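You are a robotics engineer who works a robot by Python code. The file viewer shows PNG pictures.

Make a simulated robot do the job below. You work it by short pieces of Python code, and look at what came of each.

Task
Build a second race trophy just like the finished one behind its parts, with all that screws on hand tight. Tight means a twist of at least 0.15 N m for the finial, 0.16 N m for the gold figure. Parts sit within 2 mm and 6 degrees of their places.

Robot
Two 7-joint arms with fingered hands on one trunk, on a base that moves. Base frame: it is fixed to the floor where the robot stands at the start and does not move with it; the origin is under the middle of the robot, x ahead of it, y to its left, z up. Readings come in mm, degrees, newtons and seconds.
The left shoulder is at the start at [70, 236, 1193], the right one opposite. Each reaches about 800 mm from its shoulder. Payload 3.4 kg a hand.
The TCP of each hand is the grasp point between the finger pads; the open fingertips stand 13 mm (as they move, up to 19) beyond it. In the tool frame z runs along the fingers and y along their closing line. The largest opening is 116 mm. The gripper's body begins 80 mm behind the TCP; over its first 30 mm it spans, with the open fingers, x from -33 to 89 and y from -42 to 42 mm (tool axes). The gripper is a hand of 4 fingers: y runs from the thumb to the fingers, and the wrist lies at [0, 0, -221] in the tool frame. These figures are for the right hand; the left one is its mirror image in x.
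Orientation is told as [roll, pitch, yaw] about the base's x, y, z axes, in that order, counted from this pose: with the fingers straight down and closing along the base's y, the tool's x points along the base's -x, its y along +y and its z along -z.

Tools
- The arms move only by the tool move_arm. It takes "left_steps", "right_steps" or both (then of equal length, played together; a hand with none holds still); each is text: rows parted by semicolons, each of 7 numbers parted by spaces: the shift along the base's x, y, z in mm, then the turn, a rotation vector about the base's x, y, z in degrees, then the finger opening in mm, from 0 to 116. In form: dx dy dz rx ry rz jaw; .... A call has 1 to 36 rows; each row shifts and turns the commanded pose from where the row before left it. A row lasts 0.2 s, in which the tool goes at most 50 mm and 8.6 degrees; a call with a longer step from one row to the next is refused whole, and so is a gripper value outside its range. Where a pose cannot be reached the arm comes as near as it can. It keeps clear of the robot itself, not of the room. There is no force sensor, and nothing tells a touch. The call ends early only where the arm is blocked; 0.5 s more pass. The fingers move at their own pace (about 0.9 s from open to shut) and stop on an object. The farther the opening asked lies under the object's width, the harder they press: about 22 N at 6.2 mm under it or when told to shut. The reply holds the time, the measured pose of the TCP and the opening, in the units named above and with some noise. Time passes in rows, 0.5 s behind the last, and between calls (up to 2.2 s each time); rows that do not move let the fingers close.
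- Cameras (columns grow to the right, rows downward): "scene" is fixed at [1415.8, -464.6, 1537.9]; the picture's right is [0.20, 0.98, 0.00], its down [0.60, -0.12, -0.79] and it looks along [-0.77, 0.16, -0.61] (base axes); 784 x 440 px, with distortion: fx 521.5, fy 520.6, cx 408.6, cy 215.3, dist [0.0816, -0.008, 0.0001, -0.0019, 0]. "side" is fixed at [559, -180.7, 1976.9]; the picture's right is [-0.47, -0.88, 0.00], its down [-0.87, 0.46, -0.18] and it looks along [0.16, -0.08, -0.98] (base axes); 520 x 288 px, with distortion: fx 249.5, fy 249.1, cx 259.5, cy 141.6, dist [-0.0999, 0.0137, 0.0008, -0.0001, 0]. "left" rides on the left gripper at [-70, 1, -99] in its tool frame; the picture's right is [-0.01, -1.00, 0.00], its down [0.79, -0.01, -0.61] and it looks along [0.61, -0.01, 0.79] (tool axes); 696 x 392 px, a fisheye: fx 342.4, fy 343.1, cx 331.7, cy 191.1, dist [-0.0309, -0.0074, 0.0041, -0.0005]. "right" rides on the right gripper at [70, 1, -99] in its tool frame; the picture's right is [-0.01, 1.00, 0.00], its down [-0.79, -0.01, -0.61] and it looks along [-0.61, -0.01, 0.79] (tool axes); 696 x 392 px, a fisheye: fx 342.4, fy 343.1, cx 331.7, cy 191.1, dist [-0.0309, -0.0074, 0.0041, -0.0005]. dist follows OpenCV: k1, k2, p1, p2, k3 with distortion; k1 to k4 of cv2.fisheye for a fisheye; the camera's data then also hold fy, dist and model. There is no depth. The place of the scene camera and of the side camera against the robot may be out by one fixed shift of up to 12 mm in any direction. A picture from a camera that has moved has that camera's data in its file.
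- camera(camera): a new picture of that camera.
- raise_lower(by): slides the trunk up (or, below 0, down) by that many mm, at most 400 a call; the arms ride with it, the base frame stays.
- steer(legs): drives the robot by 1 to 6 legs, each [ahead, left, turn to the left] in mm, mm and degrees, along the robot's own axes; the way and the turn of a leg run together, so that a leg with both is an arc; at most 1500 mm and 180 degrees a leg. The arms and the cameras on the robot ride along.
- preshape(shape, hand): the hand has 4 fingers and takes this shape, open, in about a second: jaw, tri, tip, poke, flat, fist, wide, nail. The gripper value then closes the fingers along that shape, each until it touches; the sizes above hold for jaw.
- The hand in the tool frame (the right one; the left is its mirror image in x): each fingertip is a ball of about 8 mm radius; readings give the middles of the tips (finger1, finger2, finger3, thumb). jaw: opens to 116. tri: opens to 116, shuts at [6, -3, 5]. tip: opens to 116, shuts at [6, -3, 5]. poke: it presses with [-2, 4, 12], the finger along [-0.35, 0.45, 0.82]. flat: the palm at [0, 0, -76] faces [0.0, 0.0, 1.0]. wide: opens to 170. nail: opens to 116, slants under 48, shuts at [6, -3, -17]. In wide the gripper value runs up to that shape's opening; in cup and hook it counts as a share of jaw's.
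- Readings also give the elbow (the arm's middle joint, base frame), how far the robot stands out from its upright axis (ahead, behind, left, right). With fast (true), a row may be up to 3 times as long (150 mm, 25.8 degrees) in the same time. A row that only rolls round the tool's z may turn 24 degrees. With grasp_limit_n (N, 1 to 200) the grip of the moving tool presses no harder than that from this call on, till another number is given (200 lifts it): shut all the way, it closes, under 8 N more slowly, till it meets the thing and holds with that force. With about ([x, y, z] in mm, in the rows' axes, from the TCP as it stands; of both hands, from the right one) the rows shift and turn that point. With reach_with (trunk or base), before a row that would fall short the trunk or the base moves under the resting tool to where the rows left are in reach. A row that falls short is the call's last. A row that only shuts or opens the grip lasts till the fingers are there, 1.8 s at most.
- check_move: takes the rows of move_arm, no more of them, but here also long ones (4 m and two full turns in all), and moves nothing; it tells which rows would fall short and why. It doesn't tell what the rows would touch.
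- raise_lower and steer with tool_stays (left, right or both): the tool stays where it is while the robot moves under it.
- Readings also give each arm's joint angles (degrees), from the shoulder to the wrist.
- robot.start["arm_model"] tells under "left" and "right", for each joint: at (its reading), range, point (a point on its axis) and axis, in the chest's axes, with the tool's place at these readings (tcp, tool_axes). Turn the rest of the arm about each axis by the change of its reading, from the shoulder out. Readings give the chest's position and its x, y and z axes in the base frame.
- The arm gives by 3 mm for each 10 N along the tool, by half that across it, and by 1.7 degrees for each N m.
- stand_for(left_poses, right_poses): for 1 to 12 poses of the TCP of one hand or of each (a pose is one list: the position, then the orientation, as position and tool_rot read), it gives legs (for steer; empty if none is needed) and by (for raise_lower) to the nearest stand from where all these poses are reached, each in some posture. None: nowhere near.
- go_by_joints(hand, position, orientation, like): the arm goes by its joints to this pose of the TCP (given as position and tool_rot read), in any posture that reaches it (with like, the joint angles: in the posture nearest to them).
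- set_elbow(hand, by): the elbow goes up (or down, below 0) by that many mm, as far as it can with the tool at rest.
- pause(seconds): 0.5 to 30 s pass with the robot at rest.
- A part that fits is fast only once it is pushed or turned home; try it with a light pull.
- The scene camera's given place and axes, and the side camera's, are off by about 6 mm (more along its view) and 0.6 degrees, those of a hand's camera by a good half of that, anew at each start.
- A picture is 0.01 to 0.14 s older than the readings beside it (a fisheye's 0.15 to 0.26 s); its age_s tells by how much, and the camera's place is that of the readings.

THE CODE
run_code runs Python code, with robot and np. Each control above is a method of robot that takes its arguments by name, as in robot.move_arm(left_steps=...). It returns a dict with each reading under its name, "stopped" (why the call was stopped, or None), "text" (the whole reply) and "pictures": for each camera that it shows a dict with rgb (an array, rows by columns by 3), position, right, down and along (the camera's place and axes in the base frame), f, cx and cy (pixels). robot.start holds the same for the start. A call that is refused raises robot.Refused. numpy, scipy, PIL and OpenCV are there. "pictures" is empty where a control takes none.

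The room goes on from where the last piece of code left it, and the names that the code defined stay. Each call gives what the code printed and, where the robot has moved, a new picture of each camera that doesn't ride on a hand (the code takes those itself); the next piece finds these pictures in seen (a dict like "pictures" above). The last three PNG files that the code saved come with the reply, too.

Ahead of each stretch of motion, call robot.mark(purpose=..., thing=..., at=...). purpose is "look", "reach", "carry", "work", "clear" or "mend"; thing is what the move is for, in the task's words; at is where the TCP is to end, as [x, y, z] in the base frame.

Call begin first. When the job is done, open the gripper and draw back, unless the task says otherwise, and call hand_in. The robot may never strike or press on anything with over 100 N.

Request:
begin()

```text
The code runs in /workdir/runs/start0.
clock: 0.0
left_position: [544.8, 45.7, 1062.9]
left_tool_rot: [0.1, 0.1, 0.0]
left_opening: 116.0
left_shape: jaw
left_fingertips: [[-19.6, 65.9, 4.9], [19.1, 66.3, 5.0], [18.9, -66.2, 4.7], [-19.5, -66.1, 5.4]]
left_joint angles: [99.8, 13.1, -88.0, 65.6, -83.0, 97.8, -36.9]
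left_elbow: [338.9, 269.2, 1240.7]
right_position: [323.9, -354.6, 1145.5]
right_tool_rot: [0.2, 0.0, 0.2]
right_opening: 116.0
right_shape: jaw
right_fingertips: [[18.8, 66.2, 4.9], [-19.1, 66.4, 5.2], [-19.3, -66.1, 5.5], [19.5, -66.4, 6.0]]
right_joint angles: [19.7, 105.3, 9.1, 122.7, 118.9, -105.4, -54.9]
right_elbow: [70.7, -500.5, 1274.9]
trunk travel left (down, up): [-700.0, 240.0]
robot x, y, heading: [-1.6, 4.1, -0.0]
stands out: [640.0, 263.0, 335.0, 573.0]
chest position: [2.7, -0.7, 1193.4]
chest axes: [[1.0, 0.0, -0.0025], [0.0, 1.0, 0.0013], [0.0025, -0.0013, 1.0]]
at 0 s; pictures: scene, side
```

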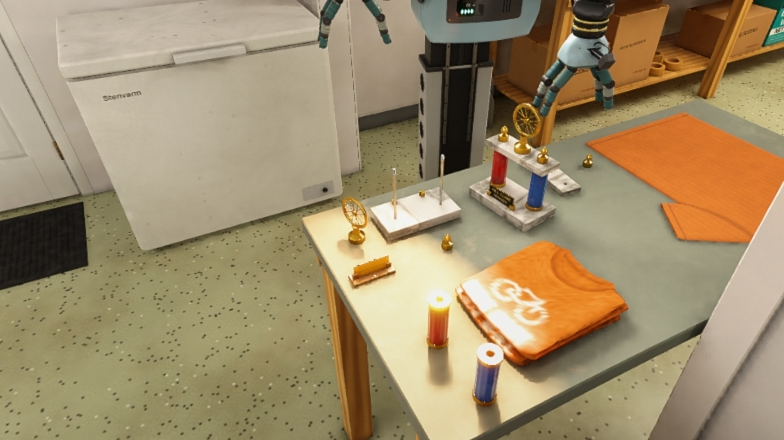

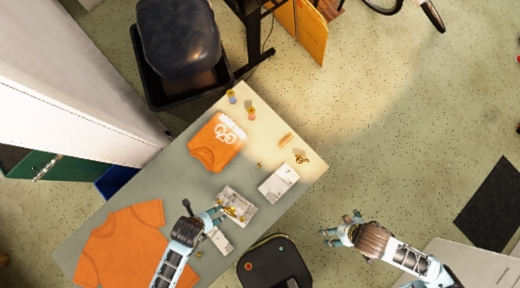

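```python
from PIL import Image
import cv2, os
print(robot.start.keys())
for k,v in robot.start['pictures'].items():
    print(k, {a:b for a,b in v.items() if a!='rgb'})
print(robot.start['arm_model'])
S=robot.start['pictures']
def crop(p,box,s,name):
    im=Image.fromarray(p['rgb'] if isinstance(p,dict) else p).crop(box)
    im=im.resize((int(im.width*s),int(im.height*s)),Image.LANCZOS); im.save(name)
crop(S['scene'],(320,80,640,420),4,'a.png')
L=robot.camera(camera='left'); R=robot.camera(camera='right')
print(L['text']); print(L.keys())
L0=L['pictures']['left']; R0=R['pictures']['right']
crop(L0,(0,0,696,392),2,'b.png');crop(R0,(0,0,696,392),2,'c.png')
```

```text
dict_keys(['stopped', 'text', 'clock', 'left_position', 'left_tool_rot', 'left_opening', 'left_shape', 'left_fingertips', 'left_joint angles', 'left_elbow', 'right_position', 'right_tool_rot', 'right_opening', 'right_shape', 'right_fingertips', 'right_joint angles', 'right_elbow', 'trunk travel left (down, up)', 'robot x, y, heading', 'stands out', 'chest position', 'chest axes', 'pictures', 'arm_model'])
scene {'position': array([1415.8, -464.6, 1537.9]), 'right': array([0.1976, 0.9803, 0.    ]), 'down': array([ 0.6006, -0.1211, -0.7903]), 'along': array([-0.7747,  0.1562, -0.6127]), 'f': 521.5, 'cx': 408.6, 'cy': 215.3, 'fy': 520.6, 'dist': array([ 0.0816, -0.008 ,  0.0001, -0.0019,  0.    ]), 'model': 'radial', 'age_s': 0.083}
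right {'position': array([ 254.6, -353.2, 1246.4]), 'right': array([0.0072, 1.    , 0.0015]), 'down': array([ 0.7954, -0.0067,  0.6061]), 'along': array([ 0.606 , -0.0033, -0.7954]), 'f': 342.4, 'cx': 331.7, 'cy': 191.1, 'fy': 343.1, 'dist': array([-0.0309, -0.0074,  0.0041, -0.0005]), 'model': 'fisheye', 'age_s': 0.215}
left {'position': array([ 615.4,   47.6, 1162.6]), 'right': array([ 0.0078, -1.    , -0.0011]), 'down': array([-0.7935, -0.0069,  0.6085]), 'along': array([-0.6085, -0.0039, -0.7935]), 'f': 342.4, 'cx': 331.7, 'cy': 191.1, 'fy': 343.1, 'dist': array([-0.0309, -0.0074,  0.0041, -0.0005]), 'model': 'fisheye', 'age_s': 0.196}
side {'position': array([ 559. , -180.7, 1976.9]), 'right': array([-0.4659, -0.8848,  0.    ]), 'down': array([-0.8702,  0.4583, -0.1808]), 'along': array([ 0.16  , -0.0843, -0.9835]), 'f': 249.5, 'cx': 259.5, 'cy': 141.6, 'fy': 249.1, 'dist': array([-0.0999,  0.0137,  0.0008, -0.0001,  0.    ]), 'model': 'radial', 'age_s': 0.091}
{'left': {'at': [99.83, 13.14, -87.95, 65.57, -83.03, 97.78, -36.89], 'range': [[-66.0, 170.0], [-23.0, 147.0], [-147.0, 147.0], [2.0, 144.0], [-164.0, 164.0], [-115.0, 115.0], [-172.0, 172.0]], 'point': [[67.1, 170.7, 0.0], [67.1, 237.6, 0.0], [145.8, 256.3, 13.8], [335.6, 271.9, 48.2], [415.8, 212.5, 65.1], [538.6, 49.1, 93.7], [538.8, 49.0, 38.7]], 'axis': [[0.0, -1.0, 0.0013], [-0.1731, 0.0012, 0.9849], [-0.9591, -0.2275, -0.1683], [0.181, -0.036, -0.9828], [-0.5948, 0.7918, -0.1385], [0.7994, 0.6008, 0.0018], [-0.0033, 0.0015, 1.0]], 'slides': [False, False, False, False, False, False, False], 'tcp': [539.3, 48.7, -127.7], 'tool_axes': [[-1.0, -0.0006, -0.0033], [-0.0006, 1.0, -0.0015], [0.0033, -0.0015, -1.0]]}, 'right': {'at': [19.65, 105.27, 9.13, 122.66, 118.85, -105.41, -54.85], 'range': [[-66.0, 170.0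], [-23.0, 147.0], [-147.0, 147.0], [2.0, 144.0], [-164.0, 164.0], [-115.0, 115.0], [-172.0, 172.0]], 'point': [[67.1, -167.7, 0.5], [67.1, -234.6, 0.6], [59.7, -313.7, 21.0], [67.8, -497.1, 82.4], [155.6, -465.8, 121.9], [318.0, -351.0, 177.2], [318.2, -351.1, 122.2]], 'axis': [[0.0, -1.0, 0.0013], [-0.9409, -0.0004, -0.3386], [-0.0892, -0.9644, 0.2491], [-0.4718, 0.2612, 0.8421], [0.7867, 0.5561, 0.2683], [0.5765, -0.8171, 0.0033], [0.004, -0.0012, -1.0]], 'slides': [False, False, False, False, False, False, False], 'tcp': [318.9, -351.3, -44.2], 'tool_axes': [[-1.0, -0.001, -0.004], [-0.001, 1.0, -0.0012], [0.004, -0.0012, -1.0]]}}
taken
dict_keys(['stopped', 'text', 'taken', 'pictures'])
at 0 s; pictures: a.png, b.png, c.png
```

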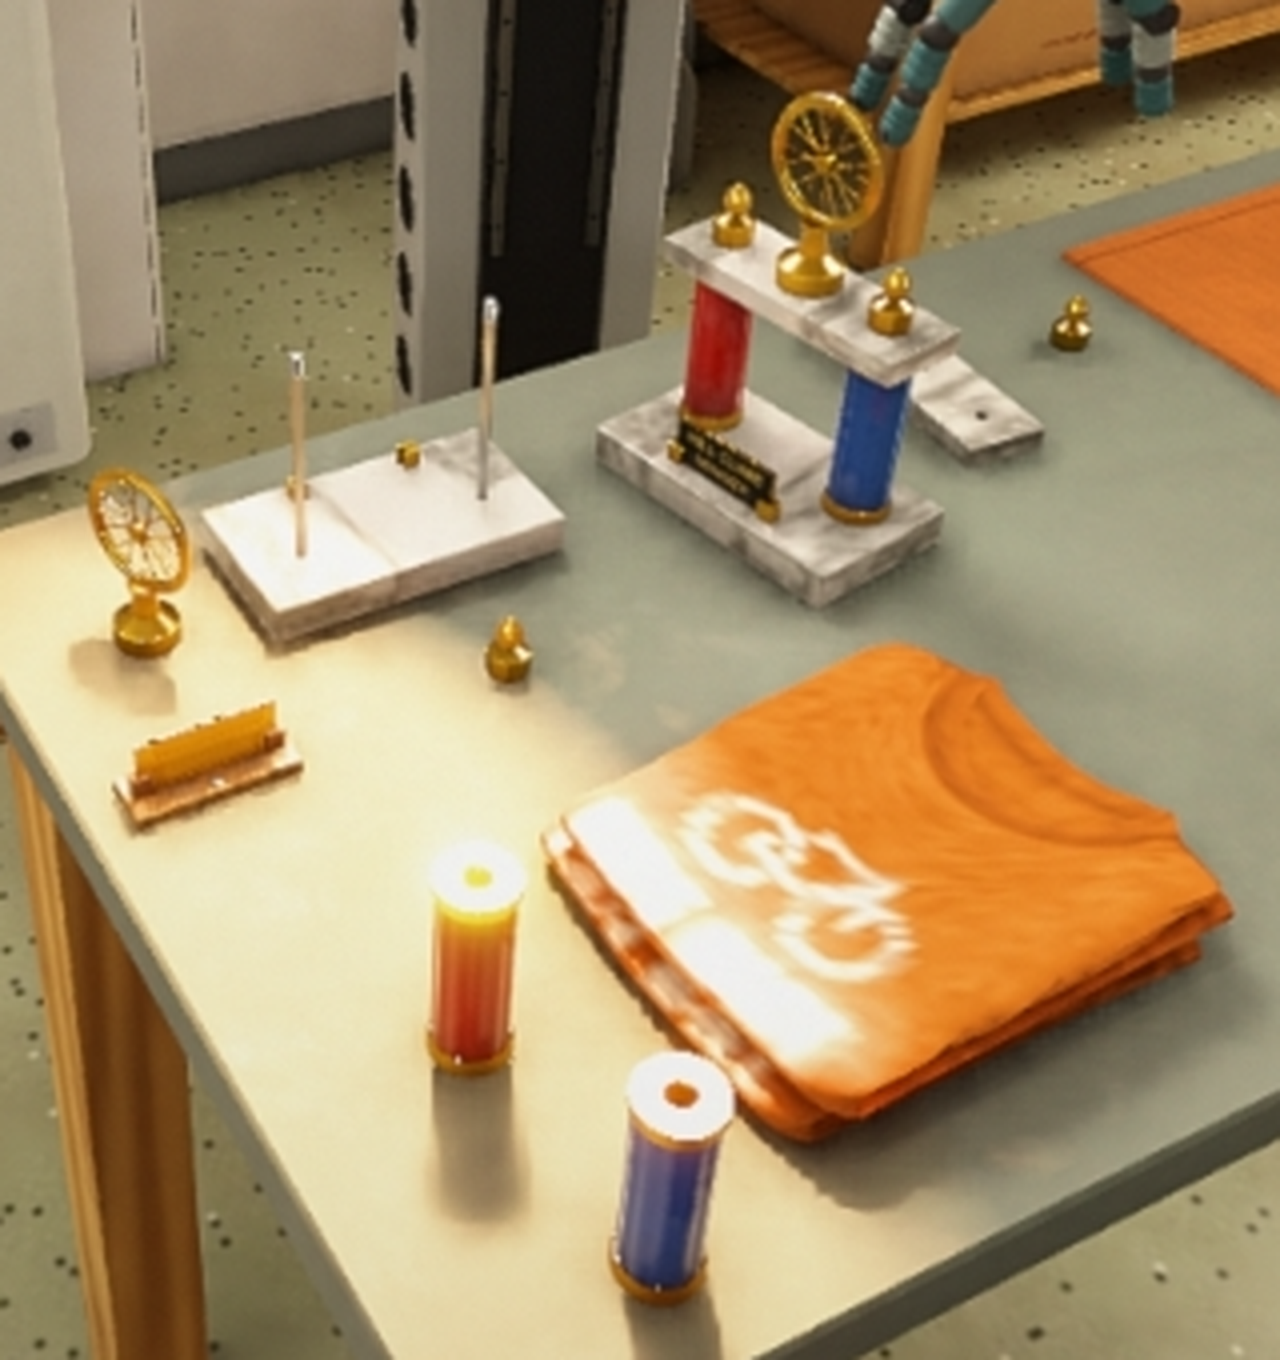

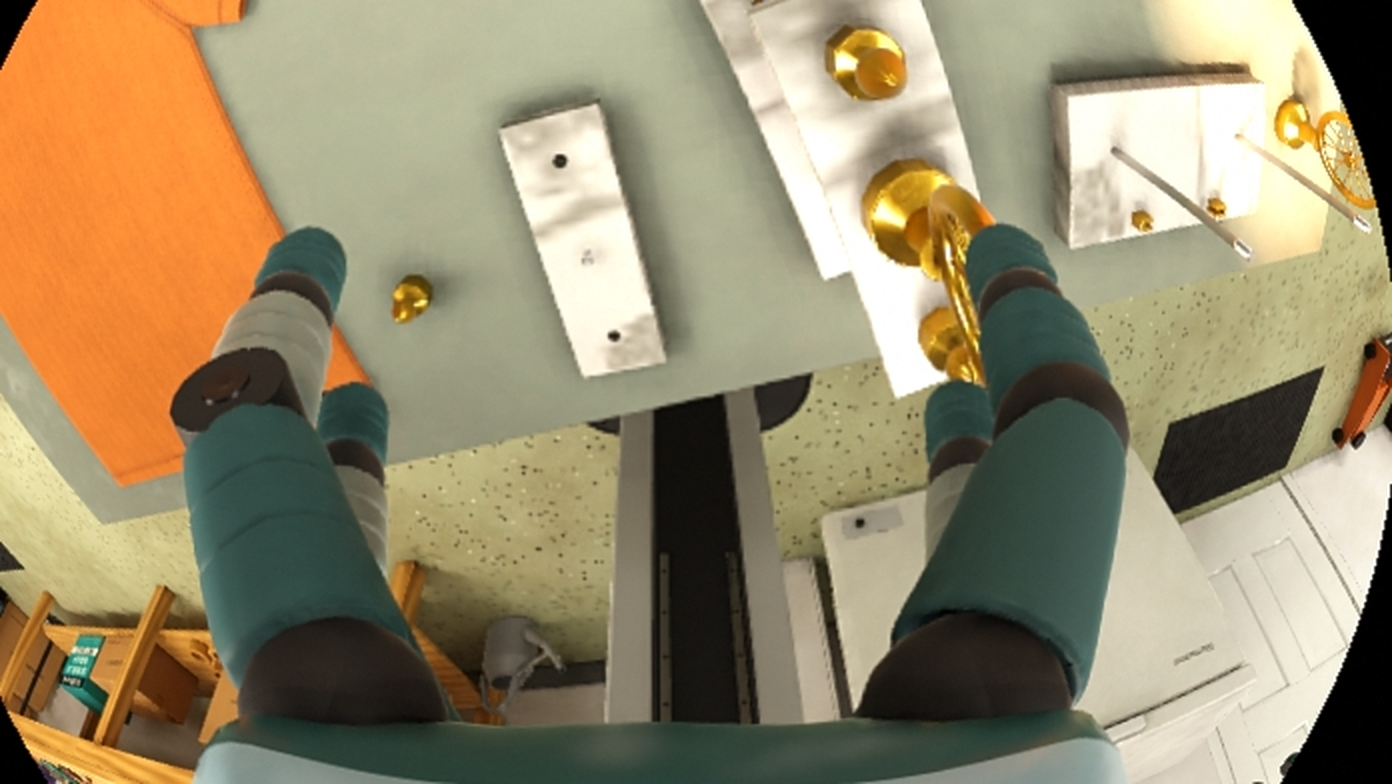

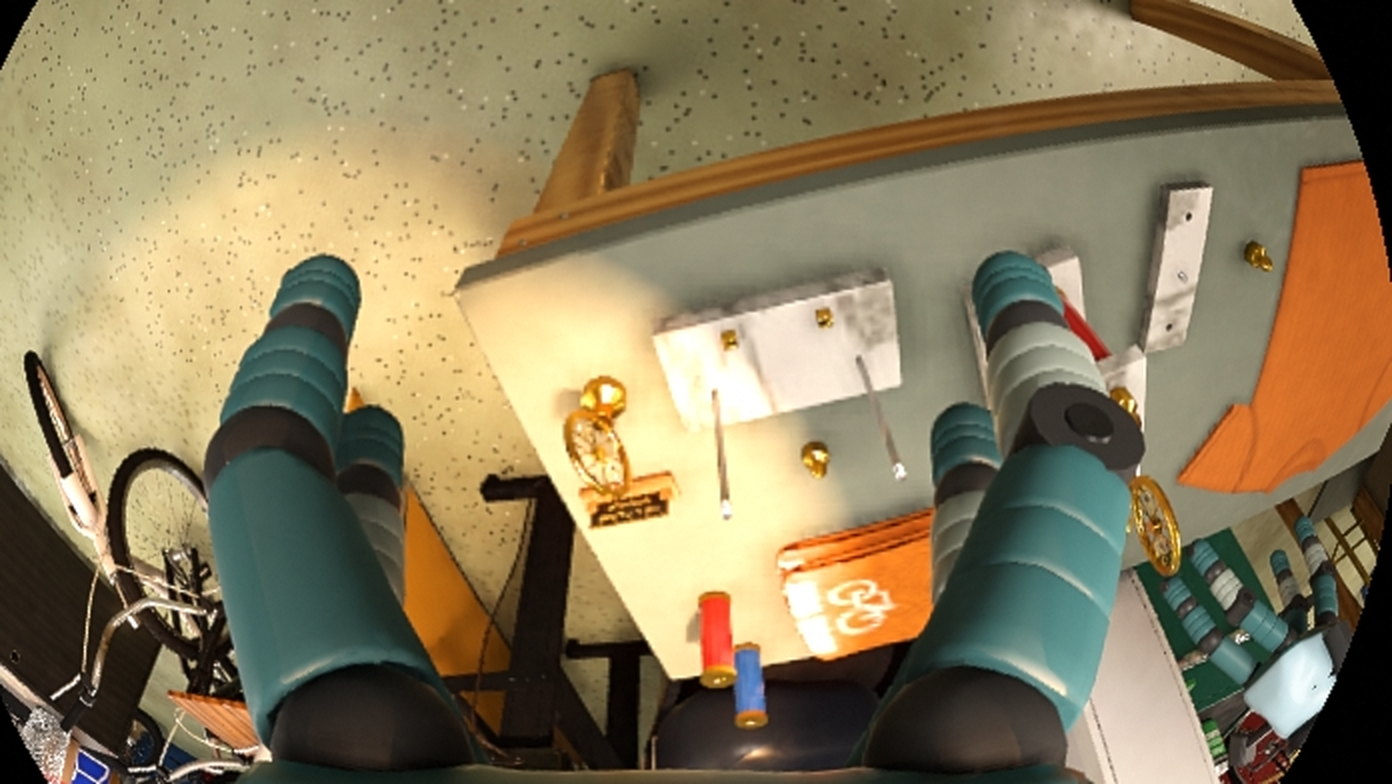

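```python
from scipy.spatial.transform import Rotation as Rot
from scipy.optimize import least_squares
from PIL import ImageDraw
np.set_printoptions(precision=2,suppress=True,linewidth=150)
def axes(p):
    M=np.array([p['right'],p['down'],p['along']],float); u,s,vt=np.linalg.svd(M); return u@vt
def proj(p,X):
    X=np.atleast_2d(np.array(X,float)); c=(X-p['position'])@axes(p).T
    d=p['dist']
    if p['model']=='fisheye':
        r=np.hypot(c[:,0],c[:,1])+1e-12; th=np.arctan2(r,c[:,2])
        td=th*(1+d[0]*th**2+d[1]*th**4+d[2]*th**6+d[3]*th**8)
        x=c[:,0]/r*td; y=c[:,1]/r*td
    else:
        a=c[:,0]/c[:,2]; b=c[:,1]/c[:,2]; r2=a*a+b*b
        k=1+d[0]*r2+d[1]*r2**2+d[4]*r2**3
        x=a*k+2*d[2]*a*b+d[3]*(r2+2*a*a); y=b*k+d[2]*(r2+2*b*b)+2*d[3]*a*b
    return np.stack([p['f']*x+p['cx'],p['fy']*y+p['cy']],1)
def ray(p,uv):
    x=(uv[0]-p['cx'])/p['f']; y=(uv[1]-p['cy'])/p['fy']; d=p['dist']
    if p['model']=='fisheye':
        td=np.hypot(x,y)+1e-12; th=td
        for i in range(30): th=td/(1+d[0]*th**2+d[1]*th**4+d[2]*th**6+d[3]*th**8)
        v=np.array([x/td*np.sin(th),y/td*np.sin(th),np.cos(th)])
    else:
        K=np.array([[p['f'],0,p['cx']],[0,p['fy'],p['cy']],[0,0,1]])
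        q=cv2.undistortPoints(np.array([[uv]],float),K,np.array(d,float))[0,0]; v=np.array([q[0],q[1],1]); v/=np.linalg.norm(v)
    return axes(p).T@v
def onz(p,uv,z):
    r=ray(p,uv); return p['position']+r*(z-p['position'][2])/r[2]
def tri(obs):
    A=np.zeros((3,3));b=np.zeros(3)
    for p,uv in obs:
        r=ray(p,uv); M=np.eye(3)-np.outer(r,r); A+=M;b+=M@p['position']
    X=np.linalg.solve(A,b)
    X=least_squares(lambda X:np.concatenate([proj(p,X)[0]-uv for p,uv in obs]),X).x
    return X,[ (proj(p,X)[0]-uv).round(1) for p,uv in obs]
def grab(cam,n=6):
    ps=[robot.camera(camera=cam)['pictures'][cam] for i in range(n)]
    p=dict(ps[-1]); p['rgb']=np.mean([q['rgb'].astype(float) for q in ps],0).round().astype(np.uint8)
    for k in ['position','right','down','along']: p[k]=np.mean([q[k] for q in ps],0)
    p['spread']=np.std([q['position'] for q in ps],0)
    return p
def zoom(p,box,s,name,pts=None,grid=10,gamma=1.0):
    # grid labels are in pixel-centre coordinates
    x0,y0,x1,y1=box
    a=p['rgb']
    if gamma!=1: a=(255*(a/255.)**gamma).astype(np.uint8)
    im=Image.fromarray(a).crop(box); im=im.resize((im.width*s,im.height*s),Image.BICUBIC)
    d=ImageDraw.Draw(im)
    f=lambda u,v:((u-x0+0.5)*s,(v-y0+0.5)*s)
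    if grid:
        for u in range(-(-x0//grid)*grid,x1,grid):
            X=f(u,0)[0]; d.line([X,0,X,8],fill=(255,0,255)); d.text((X+2,8),str(u),fill=(255,0,255))
        for v in range(-(-y0//grid)*grid,y1,grid):
            Y=f(0,v)[1]; d.line([0,Y,8,Y],fill=(255,0,255)); d.text((10,Y-5),str(v),fill=(255,0,255))
        for u in range(-(-x0//grid)*grid,x1,grid):
            for v in range(-(-y0//grid)*grid,y1,grid):
                X,Y=f(u,v); d.point([(X,Y),(X+1,Y),(X,Y+1),(X-1,Y),(X,Y-1)],fill=(255,0,255))
    if pts is not None:
        for q in pts:
            X,Y=f(*q); d.ellipse([X-1.5,Y-1.5,X+1.5,Y+1.5],fill=(0,255,0))
    if name: im.save(name)
    return im
SC0=grab('scene',10); SD0=grab('side',10); L0=grab('left',10); R0=grab('right',10)
print(L0['spread'],R0['spread'],L0['position'],R0['position'])
zoom(SC0,(330,140,480,300),8,'a.png')
zoom(SC0,(460,90,610,240),8,'b.png')
zoom(R0,(270,120,470,280),7,'c.png',gamma=1.5)
```

```text
[0. 0. 0.] [0. 0. 0.] [ 615.4   47.6 1162.6] [ 254.6 -353.2 1246.4]
at 0 s; pictures: a.png, b.png, c.png
```

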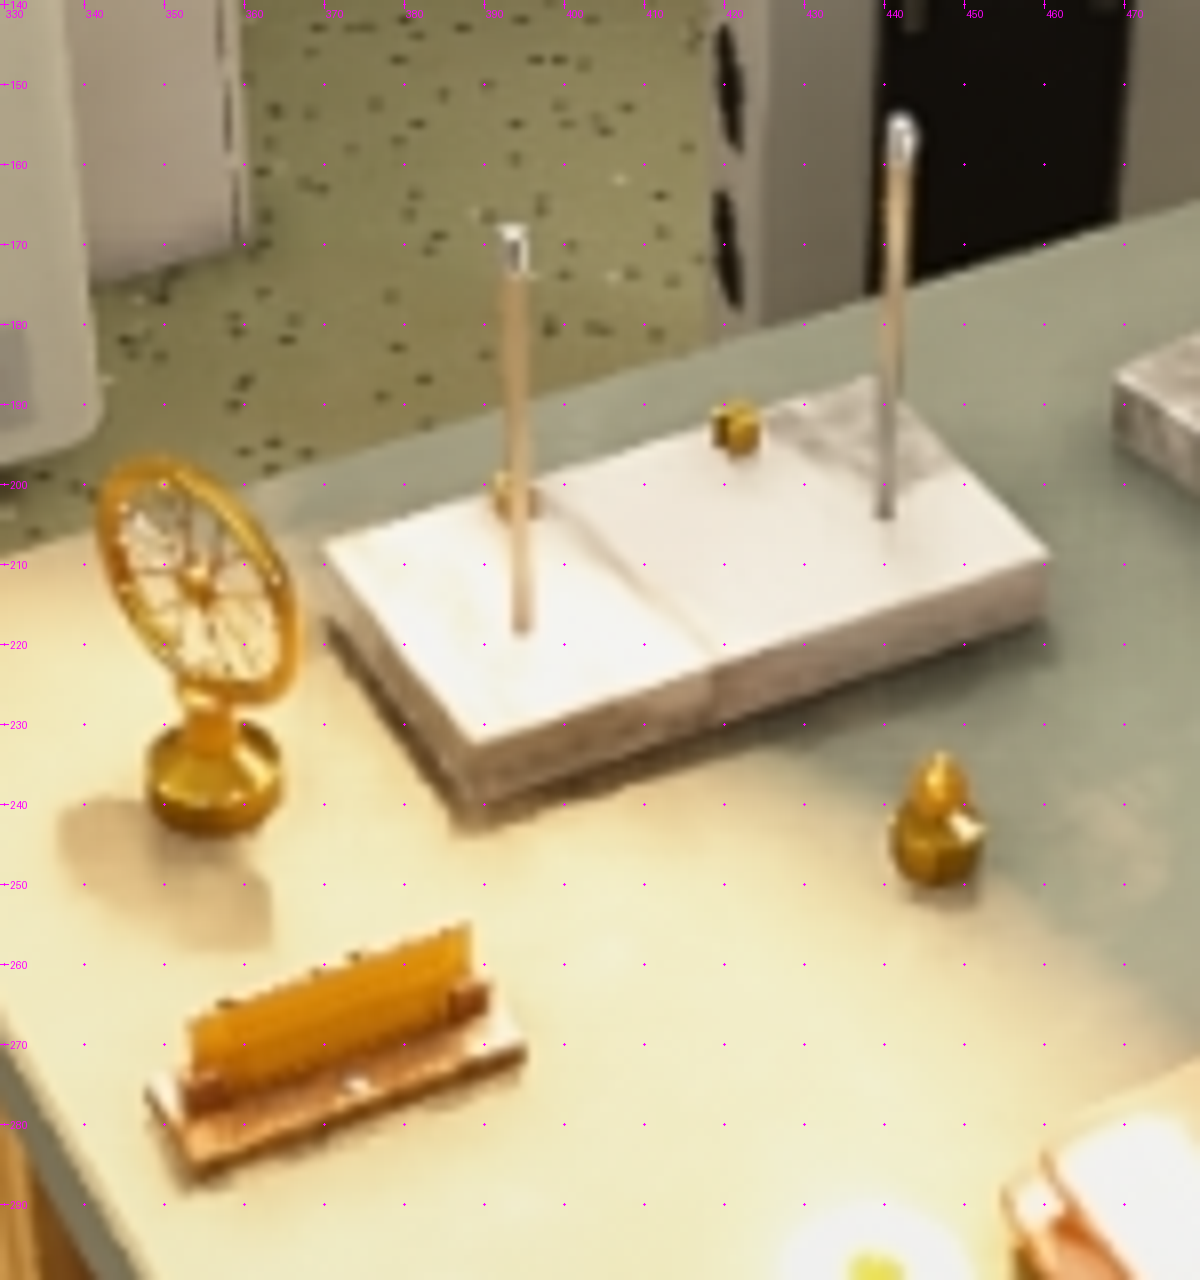

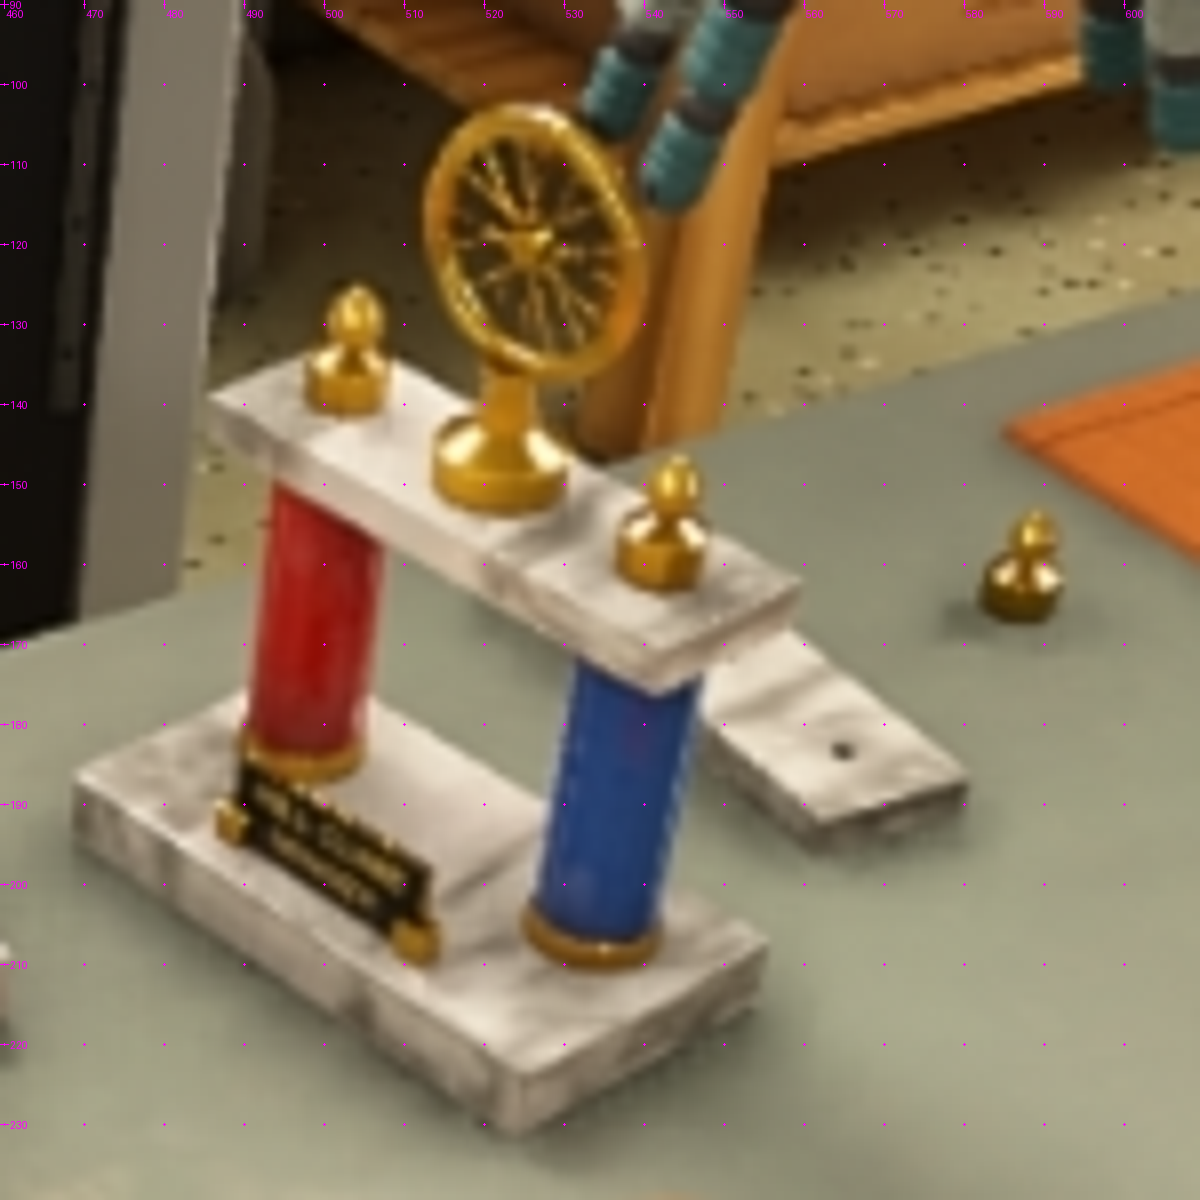

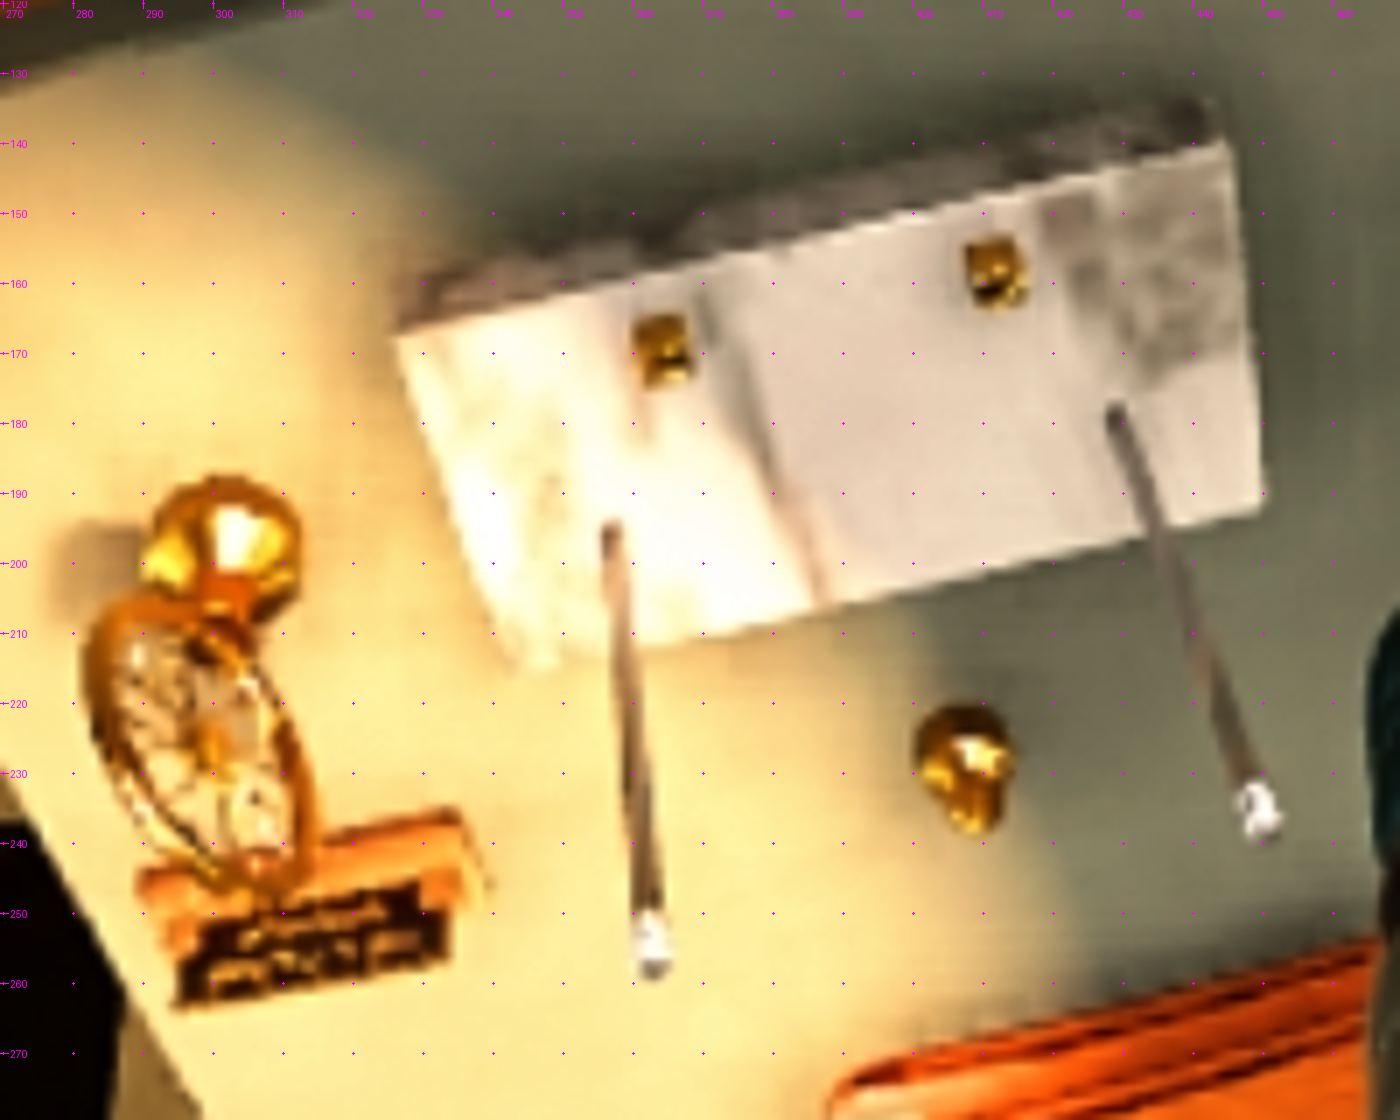

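```python
zoom(L0,(510,20,696,150),7,'a.png',gamma=1.5)
zoom(L0,(180,35,350,200),7,'b.png',gamma=1.5)
zoom(SD0,(190,80,340,270),7,'c.png',gamma=1.5)
```

```text
at 0 s; pictures: a.png, b.png, c.png
```

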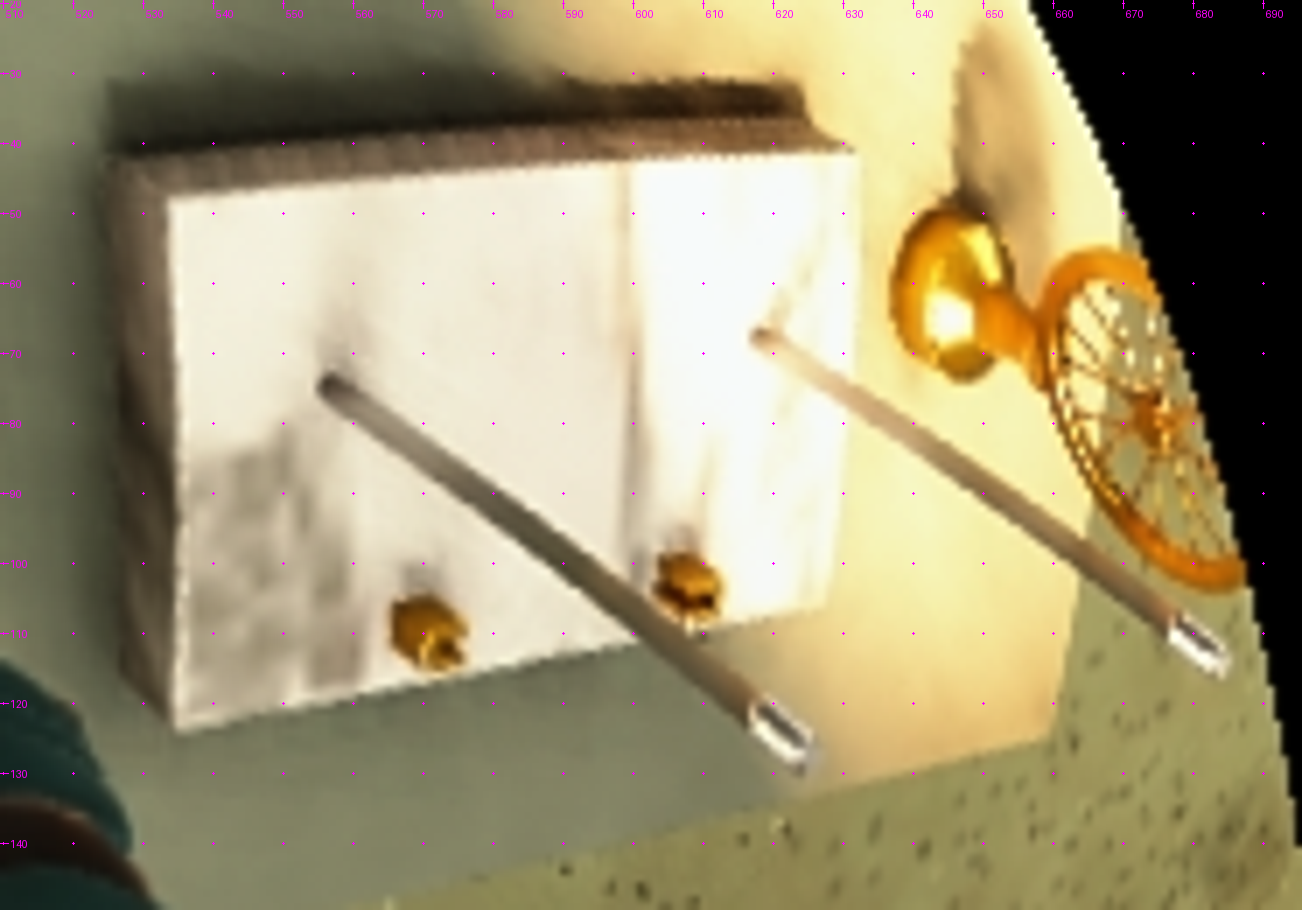

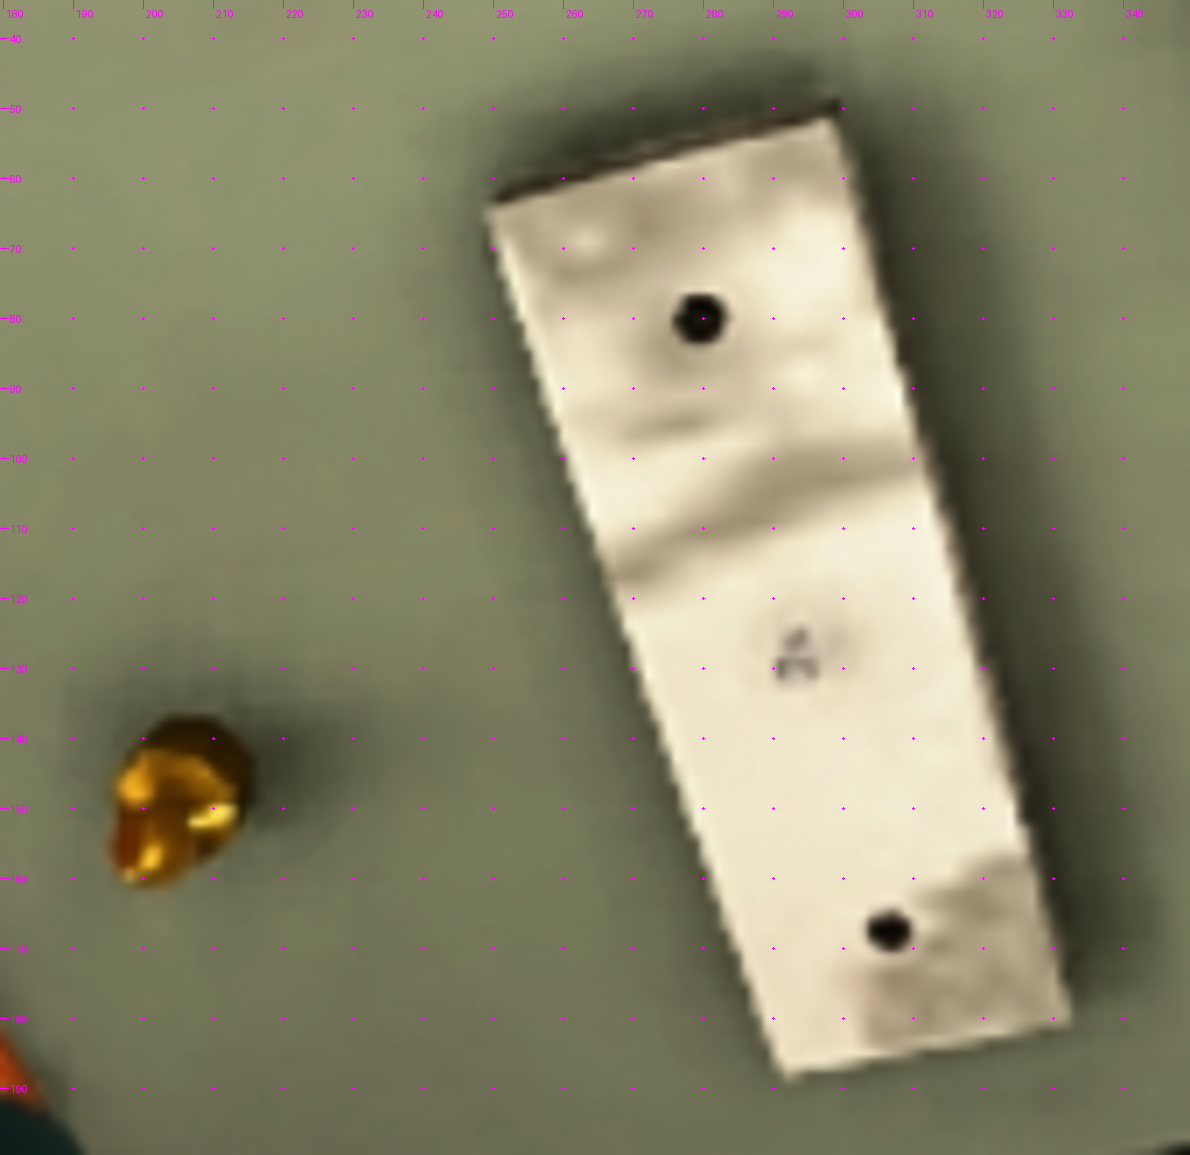

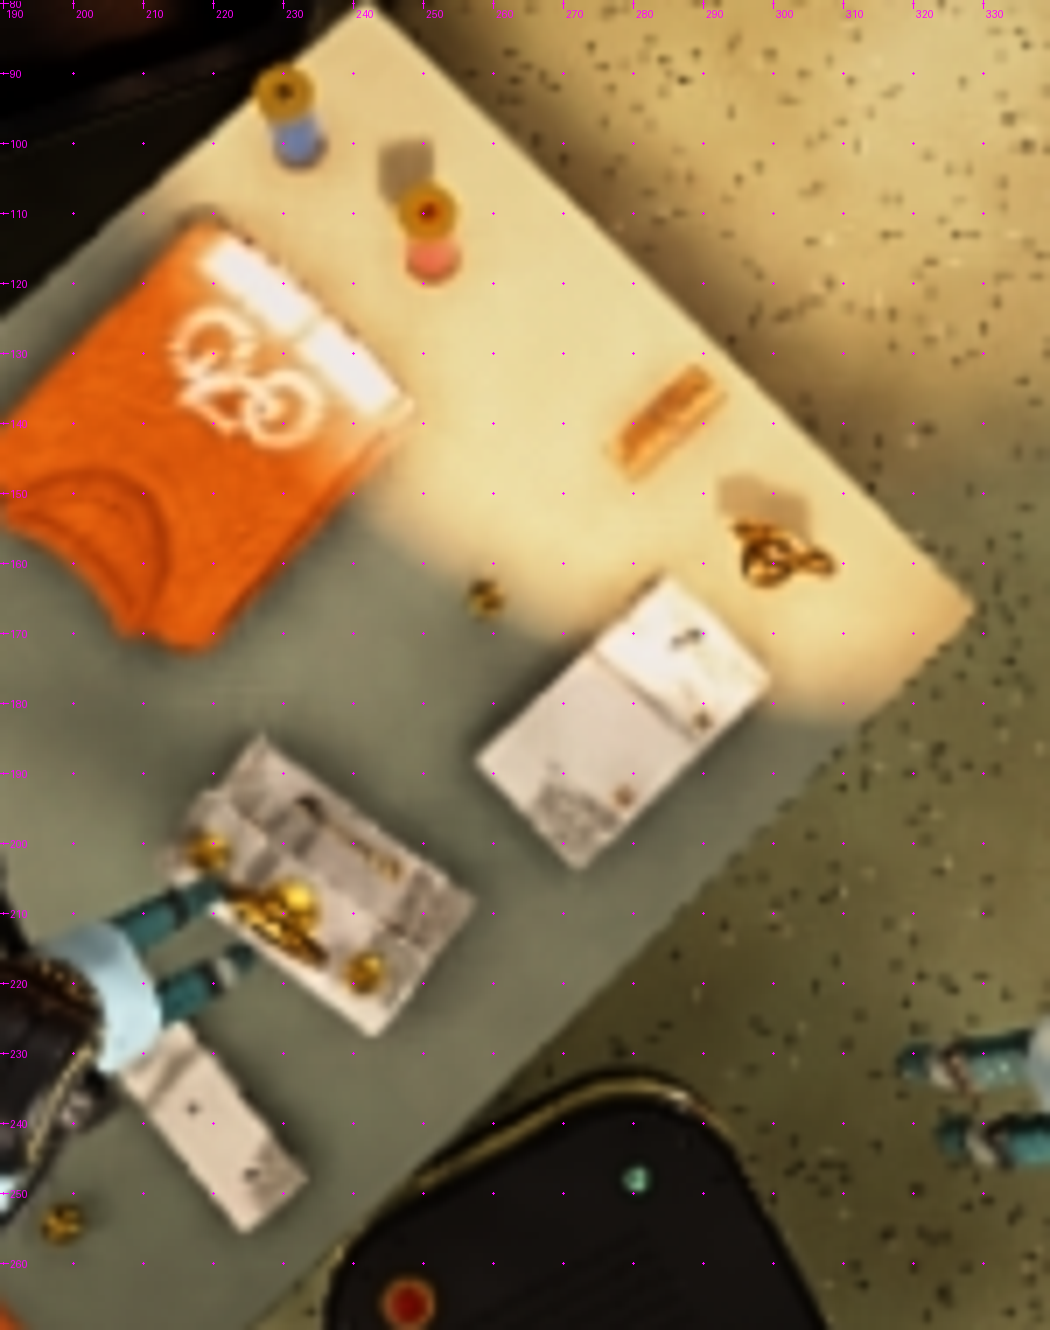

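```python
zoom(SC0,(410,275,530,420),8,'a.png',gamma=2)
zoom(R0,(320,280,420,375),10,'b.png',gamma=1.3)
zoom(R0,(510,80,660,200),8,'c.png',gamma=1.0)
```

```text
at 0 s; pictures: a.png, b.png, c.png
```

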